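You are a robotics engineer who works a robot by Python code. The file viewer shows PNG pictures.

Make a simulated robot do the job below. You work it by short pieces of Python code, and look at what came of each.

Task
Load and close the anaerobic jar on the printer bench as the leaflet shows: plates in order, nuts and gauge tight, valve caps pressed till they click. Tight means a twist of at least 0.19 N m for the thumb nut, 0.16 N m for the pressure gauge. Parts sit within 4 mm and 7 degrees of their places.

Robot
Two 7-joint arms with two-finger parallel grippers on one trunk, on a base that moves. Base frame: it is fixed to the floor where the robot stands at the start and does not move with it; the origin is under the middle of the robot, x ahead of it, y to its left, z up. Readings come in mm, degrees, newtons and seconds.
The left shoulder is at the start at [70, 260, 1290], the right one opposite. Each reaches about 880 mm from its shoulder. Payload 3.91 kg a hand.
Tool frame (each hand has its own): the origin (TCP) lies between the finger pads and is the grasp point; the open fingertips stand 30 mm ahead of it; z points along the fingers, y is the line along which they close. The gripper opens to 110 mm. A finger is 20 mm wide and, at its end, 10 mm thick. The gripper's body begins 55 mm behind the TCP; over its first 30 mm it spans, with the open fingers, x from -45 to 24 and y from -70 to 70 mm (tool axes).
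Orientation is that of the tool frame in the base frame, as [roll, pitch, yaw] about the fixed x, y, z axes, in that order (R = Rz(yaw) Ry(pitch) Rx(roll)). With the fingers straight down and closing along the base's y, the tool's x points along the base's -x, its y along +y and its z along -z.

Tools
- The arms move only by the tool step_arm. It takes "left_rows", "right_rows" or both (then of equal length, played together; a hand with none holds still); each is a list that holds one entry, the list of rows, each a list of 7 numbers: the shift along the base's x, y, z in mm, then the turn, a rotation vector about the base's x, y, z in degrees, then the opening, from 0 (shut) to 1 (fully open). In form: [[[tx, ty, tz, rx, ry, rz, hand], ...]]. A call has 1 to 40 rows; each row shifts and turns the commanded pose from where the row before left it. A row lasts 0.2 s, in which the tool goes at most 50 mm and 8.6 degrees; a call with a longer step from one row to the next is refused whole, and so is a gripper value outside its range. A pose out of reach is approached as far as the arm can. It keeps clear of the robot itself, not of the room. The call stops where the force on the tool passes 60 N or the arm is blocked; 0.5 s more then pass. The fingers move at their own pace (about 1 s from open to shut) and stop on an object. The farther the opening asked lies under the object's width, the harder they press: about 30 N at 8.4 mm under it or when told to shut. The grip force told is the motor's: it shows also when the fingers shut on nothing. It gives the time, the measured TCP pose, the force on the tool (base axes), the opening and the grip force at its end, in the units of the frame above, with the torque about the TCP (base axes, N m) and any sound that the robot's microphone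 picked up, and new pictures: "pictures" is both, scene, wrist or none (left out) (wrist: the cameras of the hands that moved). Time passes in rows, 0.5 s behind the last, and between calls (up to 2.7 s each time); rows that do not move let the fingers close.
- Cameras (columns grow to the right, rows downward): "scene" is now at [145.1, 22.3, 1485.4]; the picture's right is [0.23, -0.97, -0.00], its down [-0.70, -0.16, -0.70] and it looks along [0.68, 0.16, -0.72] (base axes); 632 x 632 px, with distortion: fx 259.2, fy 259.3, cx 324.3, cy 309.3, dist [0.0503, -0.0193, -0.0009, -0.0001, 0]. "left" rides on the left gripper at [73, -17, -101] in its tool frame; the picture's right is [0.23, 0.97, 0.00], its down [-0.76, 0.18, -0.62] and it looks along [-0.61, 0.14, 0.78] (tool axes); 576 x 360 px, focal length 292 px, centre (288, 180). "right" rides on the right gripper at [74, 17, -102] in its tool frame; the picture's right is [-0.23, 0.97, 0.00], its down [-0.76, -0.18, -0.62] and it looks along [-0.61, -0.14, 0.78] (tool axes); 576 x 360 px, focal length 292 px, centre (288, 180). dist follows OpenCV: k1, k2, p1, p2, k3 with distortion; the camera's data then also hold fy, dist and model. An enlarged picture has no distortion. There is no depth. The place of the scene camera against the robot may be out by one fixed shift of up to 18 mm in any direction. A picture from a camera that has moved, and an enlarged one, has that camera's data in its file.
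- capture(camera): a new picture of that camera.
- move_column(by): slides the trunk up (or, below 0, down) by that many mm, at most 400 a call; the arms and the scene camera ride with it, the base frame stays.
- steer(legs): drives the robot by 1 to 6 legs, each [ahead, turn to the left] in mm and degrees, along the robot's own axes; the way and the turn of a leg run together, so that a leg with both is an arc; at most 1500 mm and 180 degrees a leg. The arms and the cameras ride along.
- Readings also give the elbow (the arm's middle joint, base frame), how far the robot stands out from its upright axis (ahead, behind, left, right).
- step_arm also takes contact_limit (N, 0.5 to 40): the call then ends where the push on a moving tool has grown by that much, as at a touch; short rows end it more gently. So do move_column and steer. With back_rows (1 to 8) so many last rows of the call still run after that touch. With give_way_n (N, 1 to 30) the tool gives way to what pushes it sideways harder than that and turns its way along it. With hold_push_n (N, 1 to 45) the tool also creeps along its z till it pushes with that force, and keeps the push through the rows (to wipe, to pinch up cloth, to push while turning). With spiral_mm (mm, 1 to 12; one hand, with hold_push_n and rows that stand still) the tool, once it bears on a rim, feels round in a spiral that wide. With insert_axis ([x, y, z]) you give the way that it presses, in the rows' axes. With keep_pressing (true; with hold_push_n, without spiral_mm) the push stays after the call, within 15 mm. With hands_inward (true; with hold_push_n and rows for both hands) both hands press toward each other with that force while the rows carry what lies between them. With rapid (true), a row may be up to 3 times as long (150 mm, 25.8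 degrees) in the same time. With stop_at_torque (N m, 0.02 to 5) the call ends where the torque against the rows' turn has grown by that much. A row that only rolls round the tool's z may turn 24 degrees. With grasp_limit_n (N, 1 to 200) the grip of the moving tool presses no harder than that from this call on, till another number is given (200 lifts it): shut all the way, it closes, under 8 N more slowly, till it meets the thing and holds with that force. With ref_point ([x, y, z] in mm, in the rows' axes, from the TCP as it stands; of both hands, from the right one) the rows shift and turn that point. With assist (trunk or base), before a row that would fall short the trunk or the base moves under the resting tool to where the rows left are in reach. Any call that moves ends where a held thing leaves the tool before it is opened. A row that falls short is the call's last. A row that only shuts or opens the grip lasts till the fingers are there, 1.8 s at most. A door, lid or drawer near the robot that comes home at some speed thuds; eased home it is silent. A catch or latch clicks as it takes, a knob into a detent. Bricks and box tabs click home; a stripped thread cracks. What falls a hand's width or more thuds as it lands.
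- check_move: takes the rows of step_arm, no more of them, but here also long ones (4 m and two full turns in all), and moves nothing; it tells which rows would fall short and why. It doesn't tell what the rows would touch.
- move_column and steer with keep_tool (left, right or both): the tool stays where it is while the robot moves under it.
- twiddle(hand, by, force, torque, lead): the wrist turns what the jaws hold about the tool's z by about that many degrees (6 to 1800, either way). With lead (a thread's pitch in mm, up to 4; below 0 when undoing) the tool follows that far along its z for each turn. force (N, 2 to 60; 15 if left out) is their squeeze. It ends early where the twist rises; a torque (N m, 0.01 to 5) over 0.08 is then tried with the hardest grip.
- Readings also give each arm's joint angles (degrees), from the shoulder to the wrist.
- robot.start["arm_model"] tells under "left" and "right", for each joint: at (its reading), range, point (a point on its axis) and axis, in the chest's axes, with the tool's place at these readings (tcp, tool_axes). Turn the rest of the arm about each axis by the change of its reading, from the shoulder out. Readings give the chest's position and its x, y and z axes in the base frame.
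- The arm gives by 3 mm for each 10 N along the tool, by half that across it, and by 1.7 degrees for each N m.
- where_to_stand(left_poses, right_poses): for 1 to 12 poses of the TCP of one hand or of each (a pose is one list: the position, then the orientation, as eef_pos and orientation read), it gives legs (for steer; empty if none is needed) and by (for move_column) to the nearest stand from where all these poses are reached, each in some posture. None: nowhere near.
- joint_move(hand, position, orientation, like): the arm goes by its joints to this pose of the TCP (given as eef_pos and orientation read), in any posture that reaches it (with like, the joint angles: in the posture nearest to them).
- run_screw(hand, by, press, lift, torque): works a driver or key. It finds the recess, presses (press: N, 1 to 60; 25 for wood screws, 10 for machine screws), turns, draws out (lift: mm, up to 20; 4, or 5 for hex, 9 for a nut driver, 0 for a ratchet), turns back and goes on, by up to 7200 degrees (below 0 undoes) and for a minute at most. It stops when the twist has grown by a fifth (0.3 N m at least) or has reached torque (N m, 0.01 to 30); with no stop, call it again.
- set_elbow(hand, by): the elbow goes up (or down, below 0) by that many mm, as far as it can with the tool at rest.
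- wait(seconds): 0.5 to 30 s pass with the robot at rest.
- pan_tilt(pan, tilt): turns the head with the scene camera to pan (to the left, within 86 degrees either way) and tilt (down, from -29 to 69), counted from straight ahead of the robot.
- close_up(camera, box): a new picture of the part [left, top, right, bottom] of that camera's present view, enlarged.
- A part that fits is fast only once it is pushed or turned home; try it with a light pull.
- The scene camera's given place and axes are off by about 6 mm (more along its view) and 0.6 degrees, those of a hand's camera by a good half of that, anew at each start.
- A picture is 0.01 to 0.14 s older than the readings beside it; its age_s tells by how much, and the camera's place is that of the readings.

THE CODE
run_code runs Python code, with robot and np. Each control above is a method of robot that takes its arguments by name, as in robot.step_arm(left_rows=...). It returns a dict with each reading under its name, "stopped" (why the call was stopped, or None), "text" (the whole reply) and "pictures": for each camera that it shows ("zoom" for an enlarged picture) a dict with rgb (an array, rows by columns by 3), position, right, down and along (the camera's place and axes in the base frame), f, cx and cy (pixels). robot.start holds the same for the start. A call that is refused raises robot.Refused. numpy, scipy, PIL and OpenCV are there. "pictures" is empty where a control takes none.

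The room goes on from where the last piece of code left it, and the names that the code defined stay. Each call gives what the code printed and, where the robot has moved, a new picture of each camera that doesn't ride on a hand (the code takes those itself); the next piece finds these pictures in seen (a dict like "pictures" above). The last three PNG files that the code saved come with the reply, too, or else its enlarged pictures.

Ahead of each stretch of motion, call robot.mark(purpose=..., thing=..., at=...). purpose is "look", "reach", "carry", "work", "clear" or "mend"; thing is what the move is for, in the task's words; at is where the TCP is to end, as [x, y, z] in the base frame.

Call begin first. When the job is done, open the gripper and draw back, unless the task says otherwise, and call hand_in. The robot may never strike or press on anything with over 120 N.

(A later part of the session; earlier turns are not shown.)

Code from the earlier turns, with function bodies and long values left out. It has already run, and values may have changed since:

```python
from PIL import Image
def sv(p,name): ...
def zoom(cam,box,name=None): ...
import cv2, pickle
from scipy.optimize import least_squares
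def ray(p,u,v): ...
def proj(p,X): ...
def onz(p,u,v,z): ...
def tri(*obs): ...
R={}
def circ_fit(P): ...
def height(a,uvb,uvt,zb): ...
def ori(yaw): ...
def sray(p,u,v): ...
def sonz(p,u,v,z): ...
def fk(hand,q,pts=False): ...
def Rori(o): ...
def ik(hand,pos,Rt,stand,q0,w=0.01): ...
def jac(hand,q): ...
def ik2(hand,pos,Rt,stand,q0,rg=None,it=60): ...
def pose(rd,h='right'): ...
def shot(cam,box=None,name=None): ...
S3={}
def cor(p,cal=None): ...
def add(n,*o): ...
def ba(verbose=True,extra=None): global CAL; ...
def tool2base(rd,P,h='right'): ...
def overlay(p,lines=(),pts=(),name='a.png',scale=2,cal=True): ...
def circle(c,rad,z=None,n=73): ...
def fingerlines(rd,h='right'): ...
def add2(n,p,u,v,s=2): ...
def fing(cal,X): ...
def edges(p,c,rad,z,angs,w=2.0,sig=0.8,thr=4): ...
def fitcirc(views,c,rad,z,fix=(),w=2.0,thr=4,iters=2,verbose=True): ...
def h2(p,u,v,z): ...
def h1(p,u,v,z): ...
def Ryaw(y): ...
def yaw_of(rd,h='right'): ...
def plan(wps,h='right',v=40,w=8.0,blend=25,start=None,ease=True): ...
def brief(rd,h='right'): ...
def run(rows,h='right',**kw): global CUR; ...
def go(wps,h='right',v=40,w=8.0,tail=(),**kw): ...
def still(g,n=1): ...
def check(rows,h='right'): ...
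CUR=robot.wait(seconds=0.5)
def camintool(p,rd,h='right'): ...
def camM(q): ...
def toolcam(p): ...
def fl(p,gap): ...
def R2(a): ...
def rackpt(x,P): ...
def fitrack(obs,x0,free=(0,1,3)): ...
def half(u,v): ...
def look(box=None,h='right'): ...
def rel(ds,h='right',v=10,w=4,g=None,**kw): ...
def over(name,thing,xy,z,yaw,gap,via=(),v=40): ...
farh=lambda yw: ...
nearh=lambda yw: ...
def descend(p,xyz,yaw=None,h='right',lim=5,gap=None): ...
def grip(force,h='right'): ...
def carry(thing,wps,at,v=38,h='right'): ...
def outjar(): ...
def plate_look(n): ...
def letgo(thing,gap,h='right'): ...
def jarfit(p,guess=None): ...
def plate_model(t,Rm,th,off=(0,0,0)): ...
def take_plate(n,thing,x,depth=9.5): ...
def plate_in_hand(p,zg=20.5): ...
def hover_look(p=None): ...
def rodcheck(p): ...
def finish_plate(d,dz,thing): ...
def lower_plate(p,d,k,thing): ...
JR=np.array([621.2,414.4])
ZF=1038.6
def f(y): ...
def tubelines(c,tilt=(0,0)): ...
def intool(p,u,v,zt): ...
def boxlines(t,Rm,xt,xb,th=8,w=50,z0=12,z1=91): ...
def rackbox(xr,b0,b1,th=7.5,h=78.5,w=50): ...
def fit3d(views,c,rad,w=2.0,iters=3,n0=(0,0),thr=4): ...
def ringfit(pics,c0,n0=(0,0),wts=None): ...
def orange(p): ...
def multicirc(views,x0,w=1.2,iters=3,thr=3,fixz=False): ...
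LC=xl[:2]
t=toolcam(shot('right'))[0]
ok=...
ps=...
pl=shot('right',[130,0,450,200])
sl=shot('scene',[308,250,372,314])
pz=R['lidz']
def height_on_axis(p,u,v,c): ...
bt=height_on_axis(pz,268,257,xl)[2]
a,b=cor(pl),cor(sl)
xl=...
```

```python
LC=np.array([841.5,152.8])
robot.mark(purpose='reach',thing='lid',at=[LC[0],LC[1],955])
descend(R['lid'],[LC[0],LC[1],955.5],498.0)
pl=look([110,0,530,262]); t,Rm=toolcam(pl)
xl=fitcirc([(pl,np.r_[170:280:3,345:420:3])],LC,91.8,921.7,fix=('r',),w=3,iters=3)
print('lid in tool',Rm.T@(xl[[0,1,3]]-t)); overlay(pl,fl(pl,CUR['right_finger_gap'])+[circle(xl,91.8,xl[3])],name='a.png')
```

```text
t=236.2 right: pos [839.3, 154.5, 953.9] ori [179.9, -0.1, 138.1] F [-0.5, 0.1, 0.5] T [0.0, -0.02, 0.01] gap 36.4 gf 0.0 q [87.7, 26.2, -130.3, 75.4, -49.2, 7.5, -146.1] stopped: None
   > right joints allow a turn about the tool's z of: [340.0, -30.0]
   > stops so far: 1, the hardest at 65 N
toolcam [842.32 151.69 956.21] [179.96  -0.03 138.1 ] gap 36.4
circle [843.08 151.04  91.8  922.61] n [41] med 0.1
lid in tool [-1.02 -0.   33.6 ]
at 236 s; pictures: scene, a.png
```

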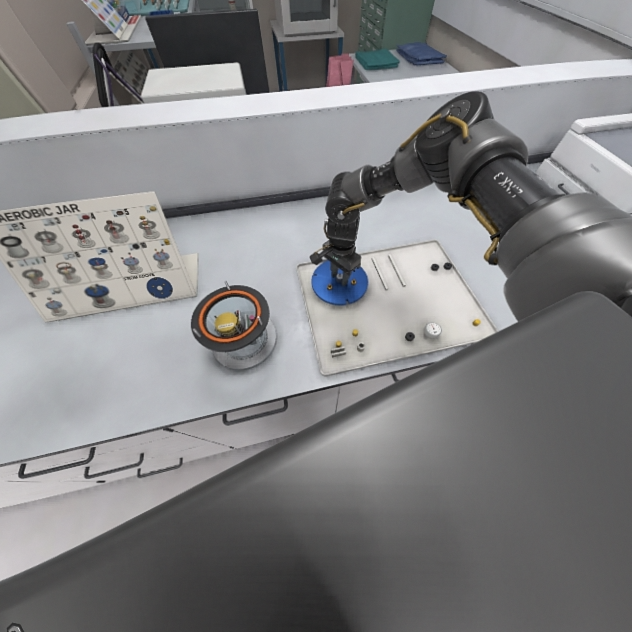

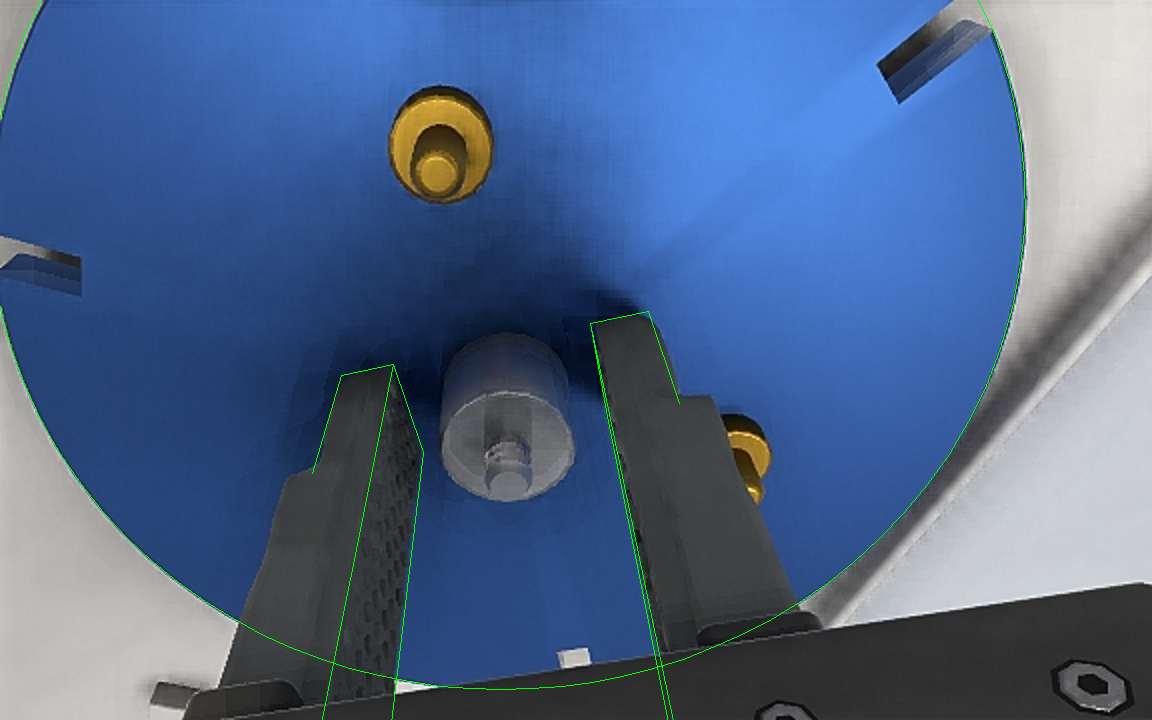

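```python
sh=Rm@[-1.0,0,1.0]
run([[sh[0],sh[1],sh[2],0,0,0,0.25],[0,0,0,0,0,0,0],[0,0,0,0,0,0,0]],grasp_limit_n=200)
if 18<CUR['right_finger_gap']<26:
    t=toolcam(shot('right'))[0]
    if carry('lid',[(t+[0,0,30],None,None),([835,175,1050],470,None),([790,255,1135],420,None),([690,365,1148],350,None),([*JR,1142],316.8,None),([*JR,1127],316.8,None)],[*JR,1087],v=26):
        pl=look([60,0,540,300]); R['lid2']=pl; sv(pl,'a.png')
        S3['lid2']=shot('scene',[175,258,285,368],'b.png')
```

```text
t=237.0 right: pos [840.3, 153.0, 954.3] ori [-180.0, -0.2, 138.1] F [0.0, -0.6, 0.5] T [0.05, 0.05, -0.02] gap 23.5 gf 29.8 q [87.6, 26.2, -130.4, 75.2, -49.1, 7.7, -146.3] stopped: None
   > right joints allow a turn about the tool's z of: [340.0, -30.0]
   > stops so far: 1, the hardest at 65 N
t=242.9 right: pos [619.8, 416.2, 1126.4] ori [-179.8, -0.2, -42.9] F [-0.1, -0.4, -7.0] T [0.01, 0.04, 0.01] gap 23.4 gf 30.2 q [100.8, -7.4, -110.3, 81.1, -70.2, 13.7, 71.2] stopped: None
   > right joints allow a turn about the tool's z of: [100.0, -260.0]
   > stops so far: 1, the hardest at 65 N
toolcam [ 619.93  416.75 1126.07] [179.82  -0.11 -43.11] gap 23.4
at 243 s; pictures: scene, a.png, b.png
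```

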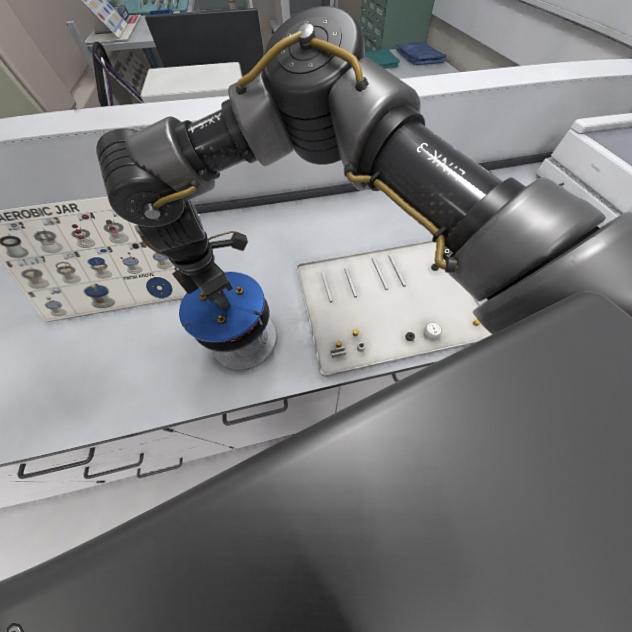

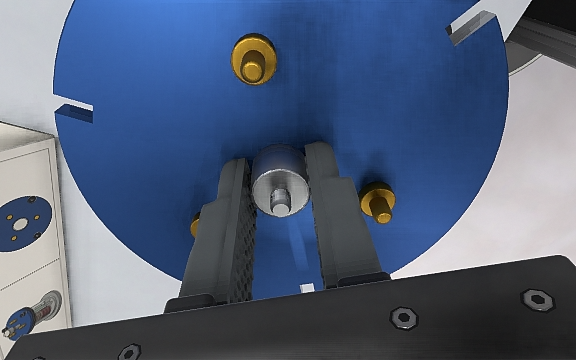

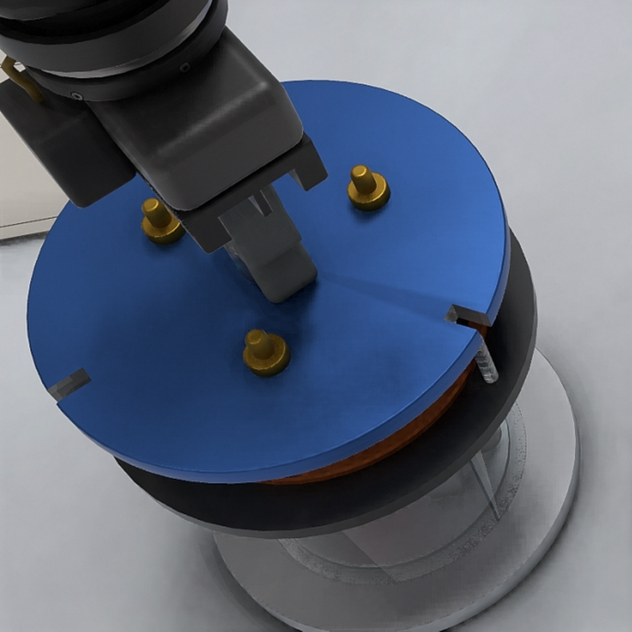

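```python
ps_ref=ps
xs=multicirc([(ps_ref,91.7,0,np.r_[-60:110:3])],[*JR,ZF],fixz=True)
lowe=fitcirc([(ps_ref,np.r_[165:290:3])],xs,91.7,ZF-8,fix=('x','y','r'),w=2); DZL=lowe[3]-ZF
st_ref=[h2(ps_ref,u,v,ZF+30.4)[:2]-xs[:2] for u,v in[(515,47),(946,516),(107,680)]]
print('studs',[(round(np.linalg.norm(m),2),round(np.degrees(np.arctan2(m[1],m[0]))%120,2)) for m in st_ref], np.mean(st_ref,0))
def lid_state(pl,sl):
    t,Rm=toolcam(pl)
    x3,cf=fit3d([(pl,np.r_[-10:70:2,130:140:2,175:262:2,275:300:2]+0.)],t+Rm@[0,0,32.6],91.8,w=3)
    xl=fitcirc([(pl,np.r_[-10:85:2,165:262:2]+0.)],t[:2],91.8,t[2]-32.6,fix=('r',),w=3,iters=3)
    print('lid in tool',Rm.T@(xl[[0,1,3]]-t))
    return xl
xl=lid_state(R['lid2'],None)
sl=S3['lid2']
xf=multicirc([(sl,91.7,DZL,np.r_[178:290:2])],[*JR,ZF],w=2.5,fixz=True)
xls=fitcirc([(sl,np.r_[-55:10:2,80:130:2])],xl,91.8,xl[3],fix=('r','z'),w=3,iters=3)
xls2=fitcirc([(sl,np.r_[-55:10:2,80:130:2,145:250:2])],xls,91.8,xl[3],fix=('r',),w=1,iters=2,thr=2)
print('shift',xf[:2]-xls[:2],xf[:2]-xls2[:2],'by readings',JR-xl[:2])
overlay(sl,[circle(xf,91.7,ZF+DZL),circle(xls2,91.8,xls2[3])],pts=[np.r_[xls2[:2]+R2(a)@[77.4,0],xls2[3]] for a in(136.8,256.8)]+[np.r_[xf[:2]+R2(256.8)@[81.2,0],ZF]],name='a.png')
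```

```text
multi [ 620.58  414.2  1038.6 ] [56] med 0.06
circle [ 620.58  414.2    91.7  1031.33] n [42] med 0.12
studs [(np.float64(82.28), np.float64(17.17)), (np.float64(79.93), np.float64(17.26)), (np.float64(81.48), np.float64(16.16))] [0.74 0.92]
centre [ 619.92  416.74 1092.79] normal tilt deg [-0.14 -0.09] n 77 med 0.06
circle [ 620.07  416.88   91.8  1092.78] n [90] med 0.09
lid in tool [-0.06 -0.29 33.29]
multi [ 620.53  414.67 1038.6 ] [56] med 0.06
circle [ 618.86  414.88   91.8  1092.78] n [58] med 0.17
circle [ 620.72  416.47   91.8  1090.61] n [84] med 0.08
shift [ 1.68 -0.21] [-0.19 -1.81] by readings [ 1.13 -2.48]
at 243 s; pictures: a.png
```

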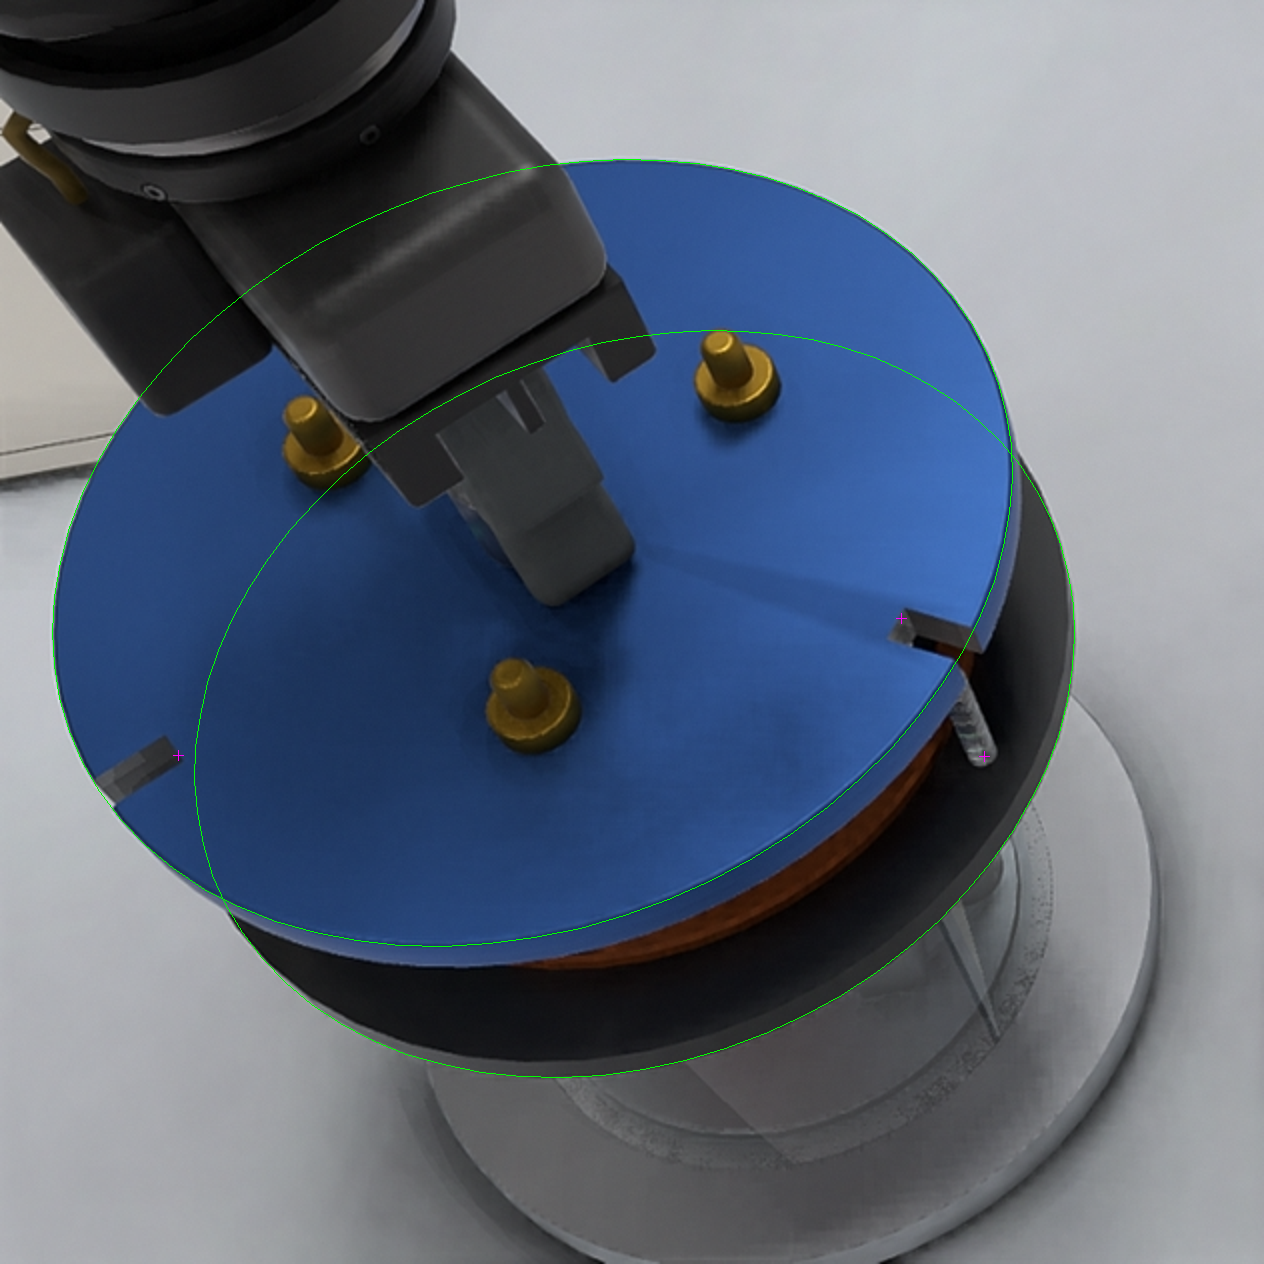

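```python
def angof(a,b): d=(np.array(b)-a)[:2]; return np.degrees(np.arctan2(d[1],d[0]))
print('slots (scene)',angof(h2(sl,897,624,1091.5),h2(sl,172,748,1091.5))-90,'studs (scene)',angof(st_ref[1],st_ref[2])-90)
pa=shot('right',[90,70,170,120]); pb_=shot('right',[410,0,506,60])
Image.fromarray(np.concatenate([pa['rgb'],pb_['rgb']],1)).save('a.png')
def studs_from(p,guess,z):
    return [proj(cor(p),np.r_[guess[:2]+R2(16.8+a)@[81.2,0],z])[0] for a in(0,120,240)]
print('studs (right cam) j1',angof(h2(R['j1'],902,412,1069),h2(R['j1'],340,532,1069))-90,'j2',angof(h2(R['j2'],948,463,1069),h2(R['j2'],313,594,1069))-90,'j3',angof(h2(R['j3'],977,573,1069),h2(R['j3'],250,709,1069))-90)
```

```text
slots (scene) 15.54606657633164 studs (scene) 17.021408929027658
studs (right cam) j1 16.553420859071636 j2 16.550143195930744 j3 16.9041337640421
at 243 s; pictures: a.png
```

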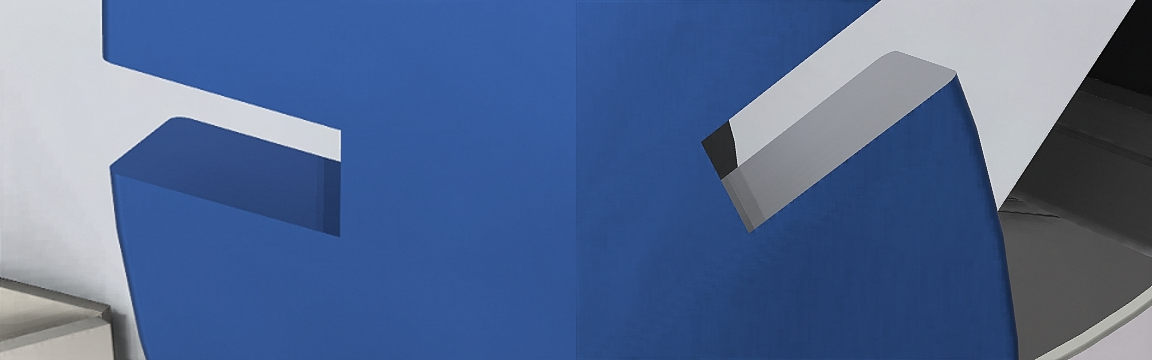

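```python
zl=xl[3]
A=(h1(pa,341,129,zl)+h1(pa,341,237,zl))/2; Bq=(h1(pb_,124,141,zl)+h1(pb_,173,234,zl))/2
for m in(A,Bq): print(np.linalg.norm((m-xl[:3])[:2]),angof(xl[:2],m[:2])%120)
print('chord',angof(Bq,A)-30)
for uv in[(155,120),(159,145),(161,166)]:
    P=h1(pb_,*uv,ZF-0.4); print(P,np.linalg.norm(P[:2]-JR),angof(JR,P[:2]))
t,Rm=toolcam(pa); print(t)
```

```text
77.10961418156461 15.702536319573033
77.47656008935142 14.928529075352003
chord 15.39283490468587
[ 577.57  333.31 1038.2 ] 92.08291772650746 -118.28228706732622
[ 575.52  334.5  1038.2 ] 92.03440260286436 -119.75654672966063
[ 573.89  335.59 1038.2 ] 91.92317750539527 -120.97867672182848
[ 619.93  416.75 1126.07]
at 243 s; pictures: none, as the robot has not moved
```

```python
rel([(-0.1,-2.4,-5,1.4),(-0.1,-2.4,-10.5,1.4)],v=3,w=1,contact_limit=3)
def slotlook():
    pa=shot('right',[90,70,170,120]); pb_=shot('right',[410,0,506,60]); pl=look([60,0,540,300]); t,Rm=toolcam(pl)
    xl=fitcirc([(pl,np.r_[-10:85:2,165:262:2]+0.)],t[:2],91.8,t[2]-33.3,fix=('r',),w=3,iters=3)
    sl=shot('scene',[175,262,285,372])
    xf=multicirc([(sl,91.7,DZL,np.r_[178:290:2])],[*JR,ZF],w=2.5,fixz=True)
    xls=fitcirc([(sl,np.r_[-55:10:2,80:130:2])],xl,91.8,xl[3]-1,fix=('r','z'),w=3,iters=3)
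    xls2=fitcirc([(sl,np.r_[-55:10:2,80:130:2,145:250:2])],xls,91.8,xl[3],fix=('r',),w=1,iters=2,thr=2)
    print('shift',xf[:2]-xls[:2],xf[:2]-xls2[:2],'by readings',JR-xl[:2])
    L_=[circle(np.r_[xl[:2]+R2(a)@[81.2,0],ZF+30.4],3) for a in(16.75,136.75,256.75)]
    overlay(pa,L_[:1],name='t.png',scale=1); i1=np.array(Image.open('t.png')); overlay(pb_,L_[2:],name='t.png',scale=1); i2=np.array(Image.open('t.png'))
    Image.fromarray(np.concatenate([i1,i2],1)).save('a.png')
    s1=shot('scene',[246,305,278,337]); s2=shot('scene',[178,312,210,344]); Image.fromarray(np.concatenate([s2['rgb'],s1['rgb']],1)).save('b.png')
    import os; os.remove('t.png')
    return pa,pb_,xl,s1,s2
pa,pb_,xl,s1,s2=slotlook()
```

```text
t=245.0 right: pos [619.6, 412.7, 1116.6] ori [179.9, -0.2, -42.1] F [0.0, 0.2, -7.5] T [0.01, -0.01, 0.03] gap 23.4 gf 29.9 q [99.9, -7.2, -110.8, 81.5, -69.7, 12.9, 70.4] stopped: None
   > right joints allow a turn about the tool's z of: [100.0, -260.0]
   > stops so far: 1, the hardest at 65 N
toolcam [ 619.03  412.37 1116.76] [179.76  -0.18 -42.17] gap 23.4
circle [ 619.16  412.33   91.8  1083.44] n [89] med 0.06
multi [ 620.84  414.53 1038.6 ] [56] med 0.06
circle [ 619.47  412.27   91.8  1082.44] n [58] med 0.12
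circle [ 621.09  413.56   91.8  1080.52] n [82] med 0.07
shift [1.37 2.25] [-0.25  0.97] by readings [2.04 2.07]
at 245 s; pictures: scene, a.png, b.png
```

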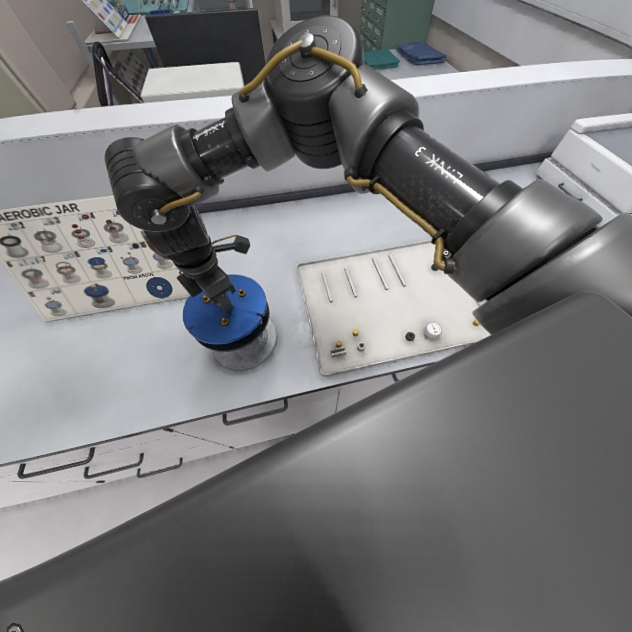

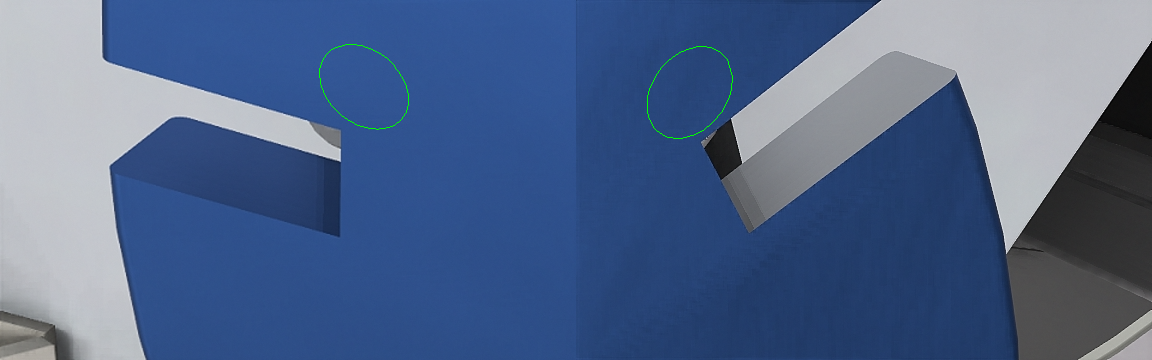

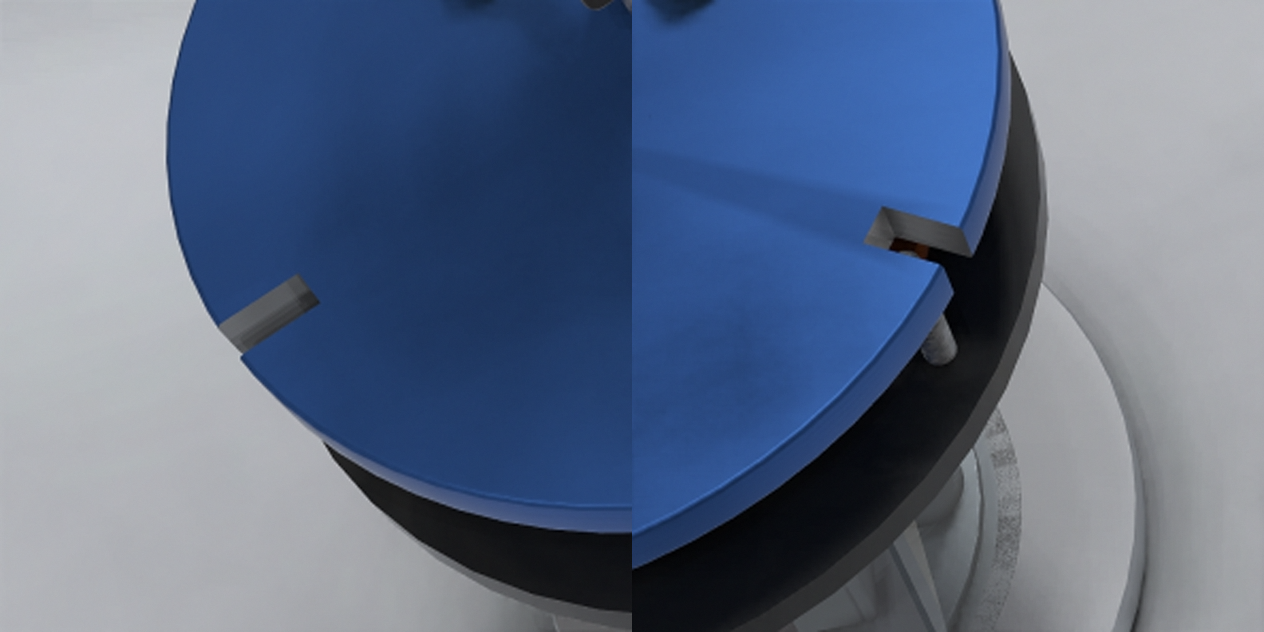

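```python
def jar_from_slots(far,right,fl_,scene_across=None):
    def f(y):
        c=y[:2]; z=y[2]; a=y[3]; r=[(z-ZF)/0.7,(a-16.75)/0.25,(y[4]-30)/0.8]+list((c-JR)/1.0)
        for p_,pts,da in((pa,far,0),(pb_,right,240)):
            s_=c+R2(a+da)@[81.2,0]; r+=[(np.linalg.norm(h1(p_,u,v,z+y[4])[:2]-s_)-2.9)/0.2 for u,v in pts]
        r+=[(np.linalg.norm(h1(pb_,u,v,z-0.4)[:2]-c)-91.7)/0.25 for u,v in fl_]
        return np.array(r)
    s=least_squares(f,[*JR,ZF,16.75,30]); print(s.x,np.round(s.fun,1),np.sqrt(np.diag(np.linalg.inv(s.jac.T@s.jac)))); return s.x
y=jar_from_slots([(309,120),(322,137),(341,149)],[(130,145),(136,134)],[(155,120),(166,163)])
zl=xl[3]; A=(h1(pa,341,129,zl)+h1(pa,341,237,zl))/2; Bq=(h1(pb_,124,141,zl)+h1(pb_,173,234,zl))/2
print('shift',y[:2]-xl[:2],'turn',y[3]-(angof(Bq,A)-30),'gap over studs',zl-10-(y[2]+y[4]))
```

```text
[ 619.19  413.64 1039.89   16.78   31.  ] [ 1.8  0.1  1.3 -2.  -0.8  0.1  0.2  0.1  0.7 -0.5  0.4  0.5] [0.2  0.22 0.47 0.12 0.59]
shift [0.03 1.3 ] turn 0.469939515551669 gap over studs 2.5411328589273126
at 245 s; pictures: none, as the robot has not moved
```

```python
run([[0.3,1.2,0,0,0,0.45,0],[0,0,-1,0,0,0,0],[0,0,-2,0,0,0,0],[0,0,-2,0,0,0,0],[0,0,-2,0,0,0,0]]+[[0,0,-3,0,0,0,0]]*9,contact_limit=5)
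pa,pb_,xl,s1,s2=slotlook()
```

```text
t=248.4 right: pos [619.6, 412.6, 1086.6] ori [-179.7, -0.1, -41.1] F [-0.1, -0.1, -8.6] T [0.03, -0.02, 0.04] gap 23.4 gf 29.6 q [96.8, -7.6, -112.4, 80.0, -68.1, 10.5, 68.6] stopped: stopped in row 14 (right hand): the force on the tool changed by as much as was asked; the commanded pose now lies on the row's line, as far along as the tool got
   > right joints allow a turn about the tool's z of: [110.0, -260.0]
   > stops so far: 1, the hardest at 65 N
   > stopped in row 14 (right hand): the force on the tool changed by as much as was asked; the commanded pose now lies on the row's line, as far along as the tool got
toolcam [ 619.91  412.52 1087.14] [179.9    0.08 -41.21] gap 23.4
circle [ 619.81  413.05   91.8  1053.87] n [90] med 0.09
multi [ 620.76  414.55 1038.6 ] [56] med 0.06
circle [ 620.28  413.89   91.8  1052.87] n [58] med 0.06
circle [ 621.81  415.16   91.8  1051.1 ] n [111] med 0.12
shift [0.48 0.67] [-1.05 -0.61] by readings [1.39 1.35]
at 248 s; pictures: scene, a.png, b.png
```

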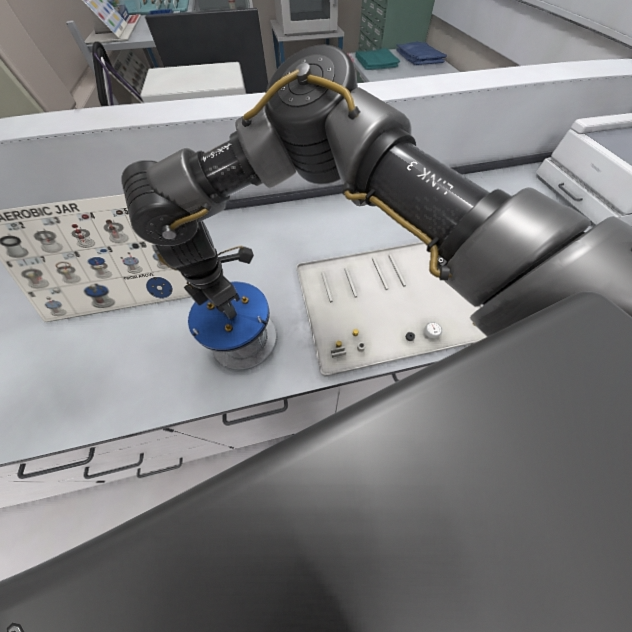

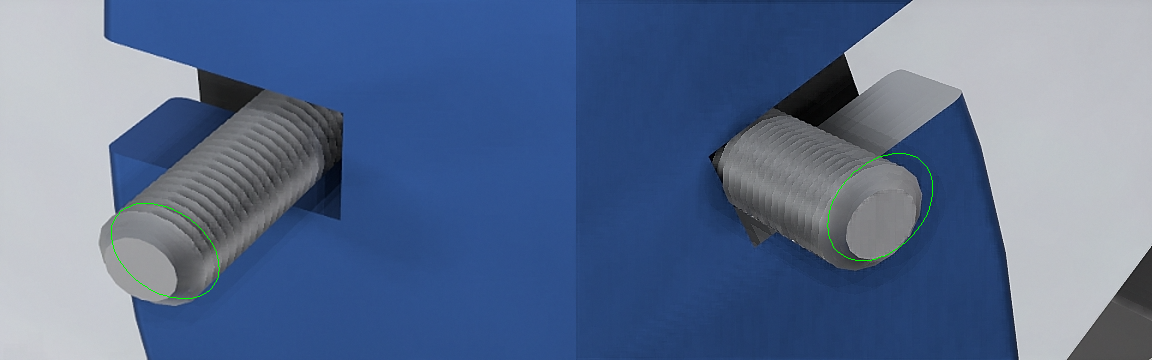

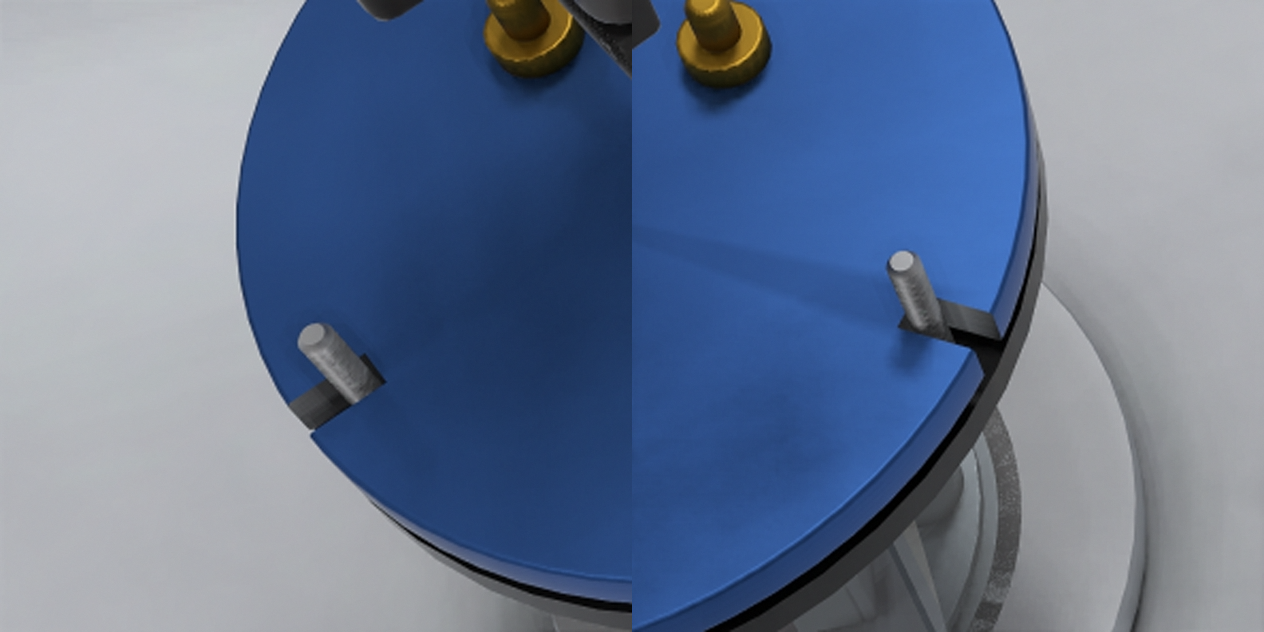

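```python
robot.mark(purpose='work',thing='lid',at=[620,413,1085])
run([[0,0,-1.5,0,0,0,0]]*3+[[0,0,0,0,0,0,0]]*2)
run([[0,0,2,0,0,0,0]])
letgo('lid',36)
pl=look([60,0,540,300]); t,Rm=toolcam(pl)
x3,cf=fit3d([(pl,np.r_[-10:70:2,130:140:2,175:262:2,275:300:2]+0.)],[*JR,1053.7],91.8,w=3)
overlay(pl,[cf(91.8)],name='a.png',scale=1)
sv(R['nutC1'],'b.png'); shot('scene',[400,325,444,347],'c.png')
```

```text
t=249.5 right: pos [619.5, 412.9, 1086.2] ori [180.0, -0.2, -41.1] F [-0.1, -1.2, 3.6] T [-0.13, -0.03, 0.04] gap 23.4 gf 30.3 q [96.7, -7.9, -112.6, 79.4, -68.2, 10.6, 68.4] stopped: None
   > right joints allow a turn about the tool's z of: [110.0, -260.0]
   > stops so far: 1, the hardest at 65 N
t=250.0 right: pos [619.5, 412.9, 1086.2] ori [180.0, -0.2, -41.1] F [1.8, -1.3, 1.3] T [-0.16, -0.05, 0.03] gap 23.4 gf 30.3 q [96.7, -7.9, -112.5, 79.6, -68.2, 10.5, 68.5] stopped: None
   > right joints allow a turn about the tool's z of: [110.0, -260.0]
   > stops so far: 1, the hardest at 65 N
t=251.2 right: pos [619.2, 412.9, 1086.2] ori [180.0, -0.3, -41.0] F [-0.1, -0.3, -1.8] T [-0.04, -0.02, 0.0] gap 36.4 gf 0.0 q [96.7, -7.9, -112.5, 79.6, -68.3, 10.5, 68.4] stopped: None
   > right joints allow a turn about the tool's z of: [110.0, -260.0]
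   > stops so far: 1, the hardest at 65 N
toolcam [ 619.56  414.   1087.67] [179.94  -0.21 -41.04] gap 36.4
centre [ 619.87  413.7  1054.37] normal tilt deg [-0.33 -0.16] n 74 med 0.06
at 251 s; pictures: scene, a.png, b.png, c.png
```

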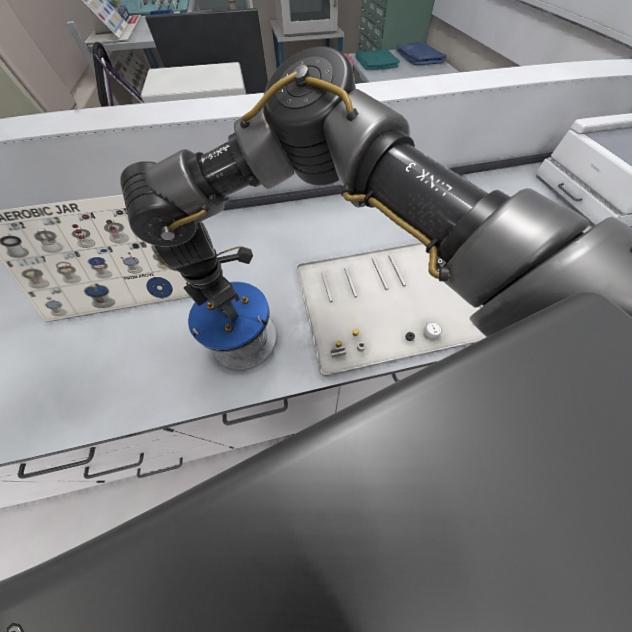

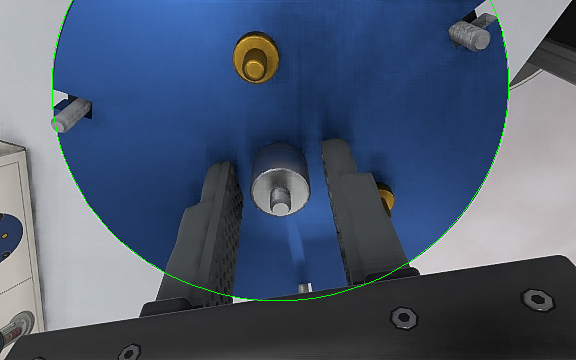

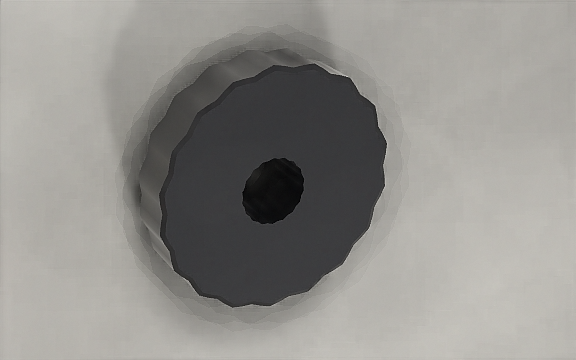

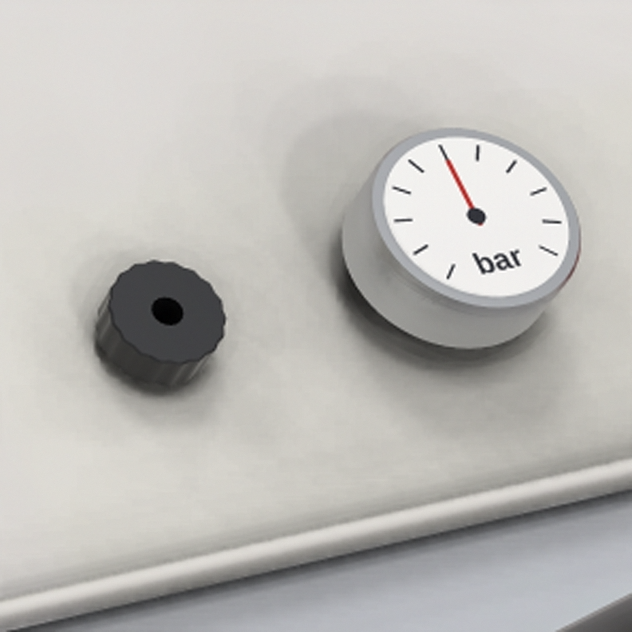

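```python
LID=np.array([620.4,413.9,1054.0])
X,res=tri((cor(R['nutC1']),273,191),(cor(shot('scene',[400,325,444,347])),168,311)); print(X,res)
NC=X; t=toolcam(shot('right'))[0]
ok=over('nutC','thumb nut',NC[:2],985,319,38,via=[(t+[0,0,18],None,36),(t+[0,0,45],None,36),([660,300,1125],319,38),([665,0,1050],319,38)],v=34)
def nut_look(n,guess):
    p=look([230,35,350,110]); R[n]=p; t,Rm=toolcam(p); yw=np.degrees(np.arctan2(Rm[1,0],Rm[0,0]))
    xh=fitcirc([(p,np.r_[0:360:6])],guess,3.4,guess[2],fix=('z','r'),w=3.3,iters=3,thr=1.5)
    xh=fitcirc([(p,np.r_[0:360:6])],xh,3.4,guess[2],fix=('z',),w=0.8,iters=2,thr=1.5)
    xo=fitcirc([(p,np.arange(yw+90,yw+270,2))],xh,13.6,guess[2],fix=('z',),w=1.5,iters=2)
    overlay(p,[circle(xh,xh[2],xh[3]),circle(xo,xo[2],xo[3]),circle(xo,xo[2],903.3)],name='a.png'); return xh,xo
if ok: xh,xo=nut_look('nutC',NC)
```

```text
[657.38 -54.   918.22] [0.2, 0.2]
t=255.3 right: pos [658.3, -54.7, 978.7] ori [-179.7, 0.2, -41.0] F [0.1, 0.0, 0.3] T [-0.01, 0.0, -0.01] gap 38.3 gf 0.0 q [82.6, 65.5, -122.3, 127.7, -58.6, -25.2, 36.0] stopped: None
   > right joints allow a turn about the tool's z of: [130.0, -210.0]
   > stops so far: 1, the hardest at 65 N
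toolcam [658.46 -55.25 979.82] [-179.77    0.45  -41.17] gap 38.3
Traceback (most recent call last):
  File "code111", line 12, in <module>
    if ok: xh,xo=nut_look('nutC',NC)
                 ~~~~~~~~^^^^^^^^^^^
  File "code111", line 8, in nut_look
    xh=fitcirc([(p,np.r_[0:360:6])],guess,3.4,guess[2],fix=('z','r'),w=3.3,iters=3,thr=1.5)
  File "code24", line 25, in fitcirc
    s=least_squares(f,x[free],loss='cauchy',f_scale=0.25); x[free]=s.x
  File "code24", line 24, in f
    return np.concatenate(r)
           ~~~~~~~~~~~~~~^^^
ValueError: need at least one array to concatenate
at 255 s; pictures: scene, 411_zoom.png, 416_zoom.png
```

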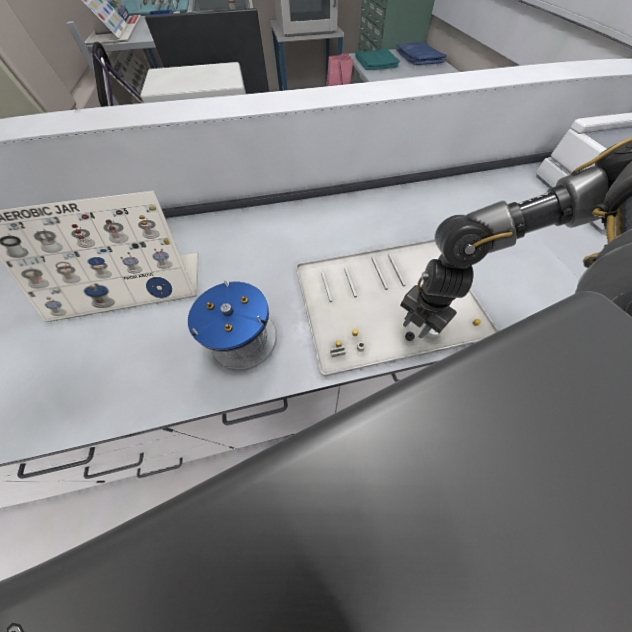

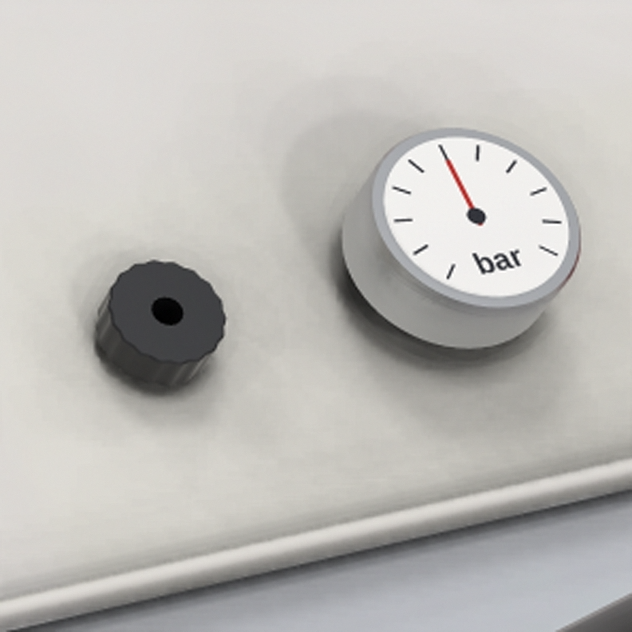

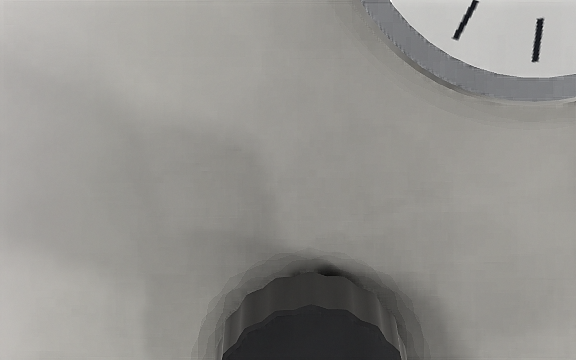

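```python
def around(cam,X,w,name=None):
    f_=shot(cam); q=cor(f_)
    if cam=='scene':
        K=np.array([[q['f'],0,q['cx']],[0,q['fy'],q['cy']],[0,0,1]]); P=camM(q).T@(np.array(X)-q['position'])
        u,v=cv2.projectPoints(P[None],np.zeros(3),np.zeros(3),K,np.array(q['dist'],float))[0].ravel(); h=w; W=H=632
    else: u,v=proj(q,X)[0]; h=w*360/576; W,H=576,360
    l=np.clip(u-w/2,0,W-w); tp=np.clip(v-h/2,0,H-h)
    return shot(cam,[l,tp,l+w,tp+h],name)
def nut_look(n,guess):
    p=around('right',guess,128); R[n]=p; t,Rm=toolcam(p); yw=np.degrees(np.arctan2(Rm[1,0],Rm[0,0]))
    xh=fitcirc([(p,np.r_[0:360:6])],guess,3.4,guess[2],fix=('z','r'),w=3.3,iters=3,thr=1.0)
    xh=fitcirc([(p,np.r_[0:360:6])],xh,3.4,guess[2],fix=('z',),w=0.8,iters=2,thr=1.0)
    xo=fitcirc([(p,np.arange(yw+90,yw+270,2))],xh,13.6,guess[2],fix=('z',),w=1.5,iters=2)
    overlay(p,[circle(xh,xh[2],xh[3]),circle(xo,xo[2],xo[3]),circle(xo,xo[2],903.3)],name='a.png'); return xh,xo
xh,xo=nut_look('nutC',NC)
fitcirc([(R['nutC1'],np.r_[100:280:2])],NC,13.6,NC[2],fix=('z',),w=2)
print(tri((cor(R['nutC1']),273,191),(cor(R['nutC']),*proj(cor(R['nutC']),[xh[0],xh[1],xh[3]])[0])))
```

```text
circle [655.83 -53.6    3.4  918.22] n [60] med 0.09
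circle [655.83 -53.6    3.31 918.22] n [60] med 0.02
circle [655.12 -53.05  11.83 918.22] n [66] med 0.27
circle [657.5  -53.95  12.17 918.22] n [90] med 0.12
(array([656.87, -54.  , 919.2 ]), [0.7, 0.7])
at 255 s; pictures: a.png
```

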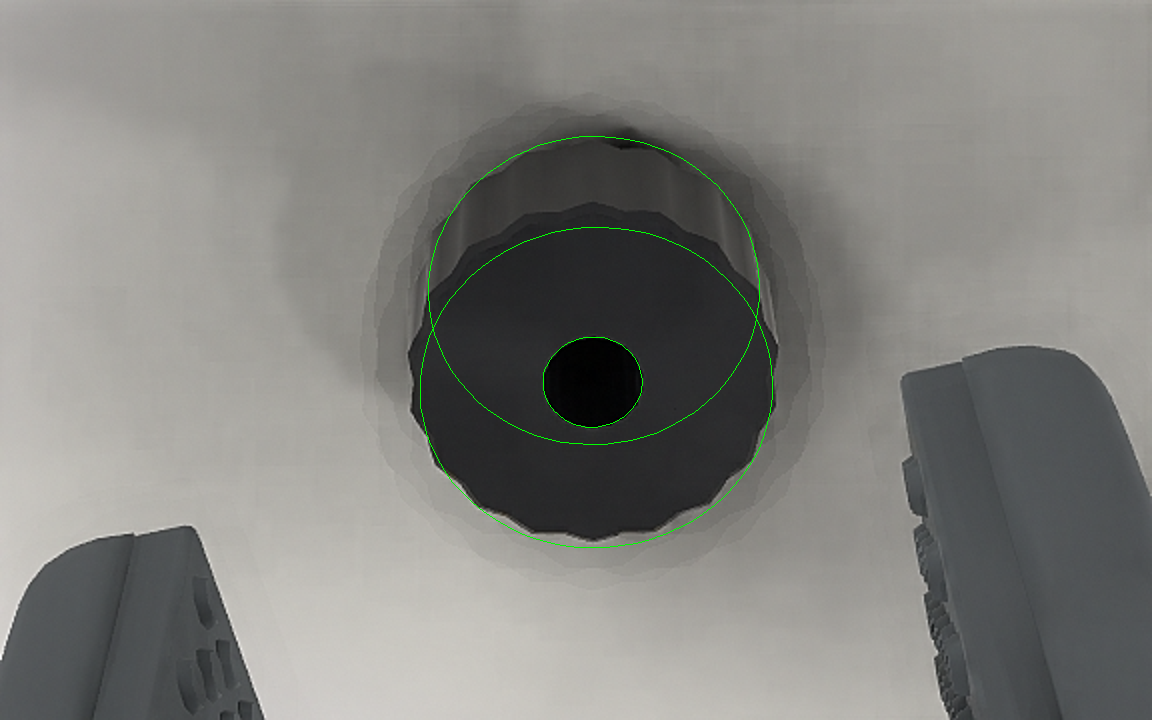

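```python
def hole_fit(p,guess,r=3.3,w=3.0):
    xh=fitcirc([(p,np.r_[0:360:6])],guess,r,guess[2],fix=('z','r'),w=w,iters=3,thr=1.0,verbose=False)
    return fitcirc([(p,np.r_[0:360:6])],xh,r,guess[2],fix=('z',),w=0.8,iters=2,thr=1.0)
robot.mark(purpose='reach',thing='thumb nut',at=[xh[0],xh[1],937])
descend(R['nutC'],[xh[0],xh[1],937.5],319,gap=34)
p=around('right',[xh[0],xh[1],918],128); look(); t,Rm=toolcam(p)
x2=hole_fit(p,[xh[0],xh[1],918.2]); print('in tool',Rm.T@(x2[[0,1,3]]-t))
overlay(p,fl(p,CUR['right_finger_gap'])+[circle(x2,x2[2],x2[3]),circle(x2,12.3,x2[3]),circle(x2,12.3,903.3)],name='a.png')
```

```text
t=258.2 right: pos [654.0, -52.7, 938.3] ori [-179.8, -0.5, -41.0] F [-0.6, -0.6, 0.3] T [0.01, -0.01, 0.01] gap 34.4 gf 0.1 q [75.7, 62.3, -122.4, 122.7, -53.0, -29.0, 32.9] stopped: None
   > right joints allow a turn about the tool's z of: [140.0, -200.0]
   > stops so far: 1, the hardest at 65 N
toolcam [654.1  -52.1  938.68] [-179.98   -0.38  -41.15] gap 34.4
circle [656.39 -54.37   3.29 918.2 ] n [60] med 0.02
in tool [ 3.08  0.21 20.5 ]
at 258 s; pictures: scene, a.png
```

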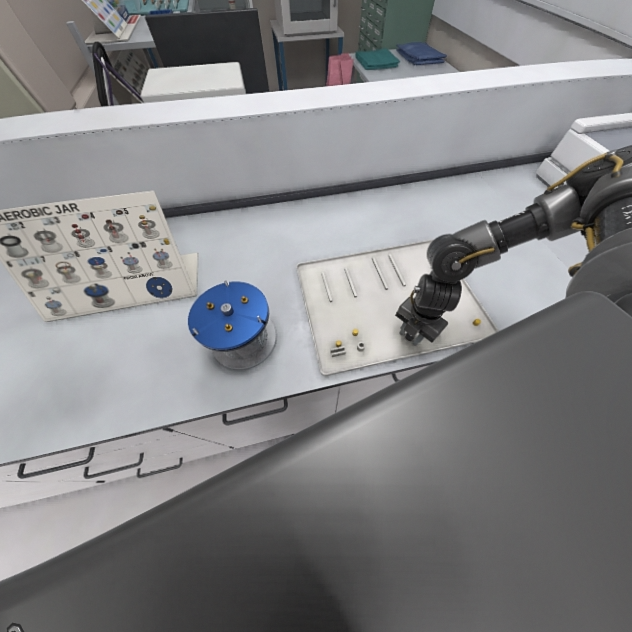

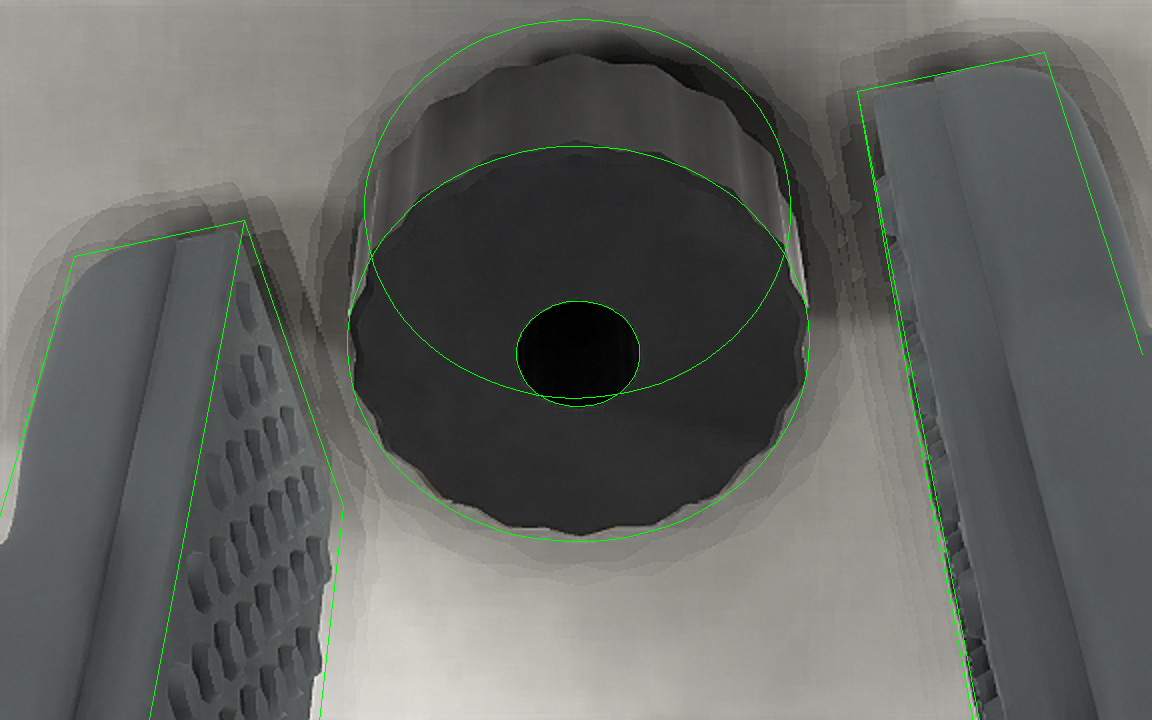

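```python
s=around('scene',[656,-54,918],32)
overlay(s,fl(p,CUR['right_finger_gap'])+[circle(x2,12.3,x2[3]),circle(x2,3.3,x2[3])],name='a.png')
sa=around('scene',[927,-185,915],32); sv(sa,'b.png')
```

```text
at 258 s; pictures: a.png, b.png
```

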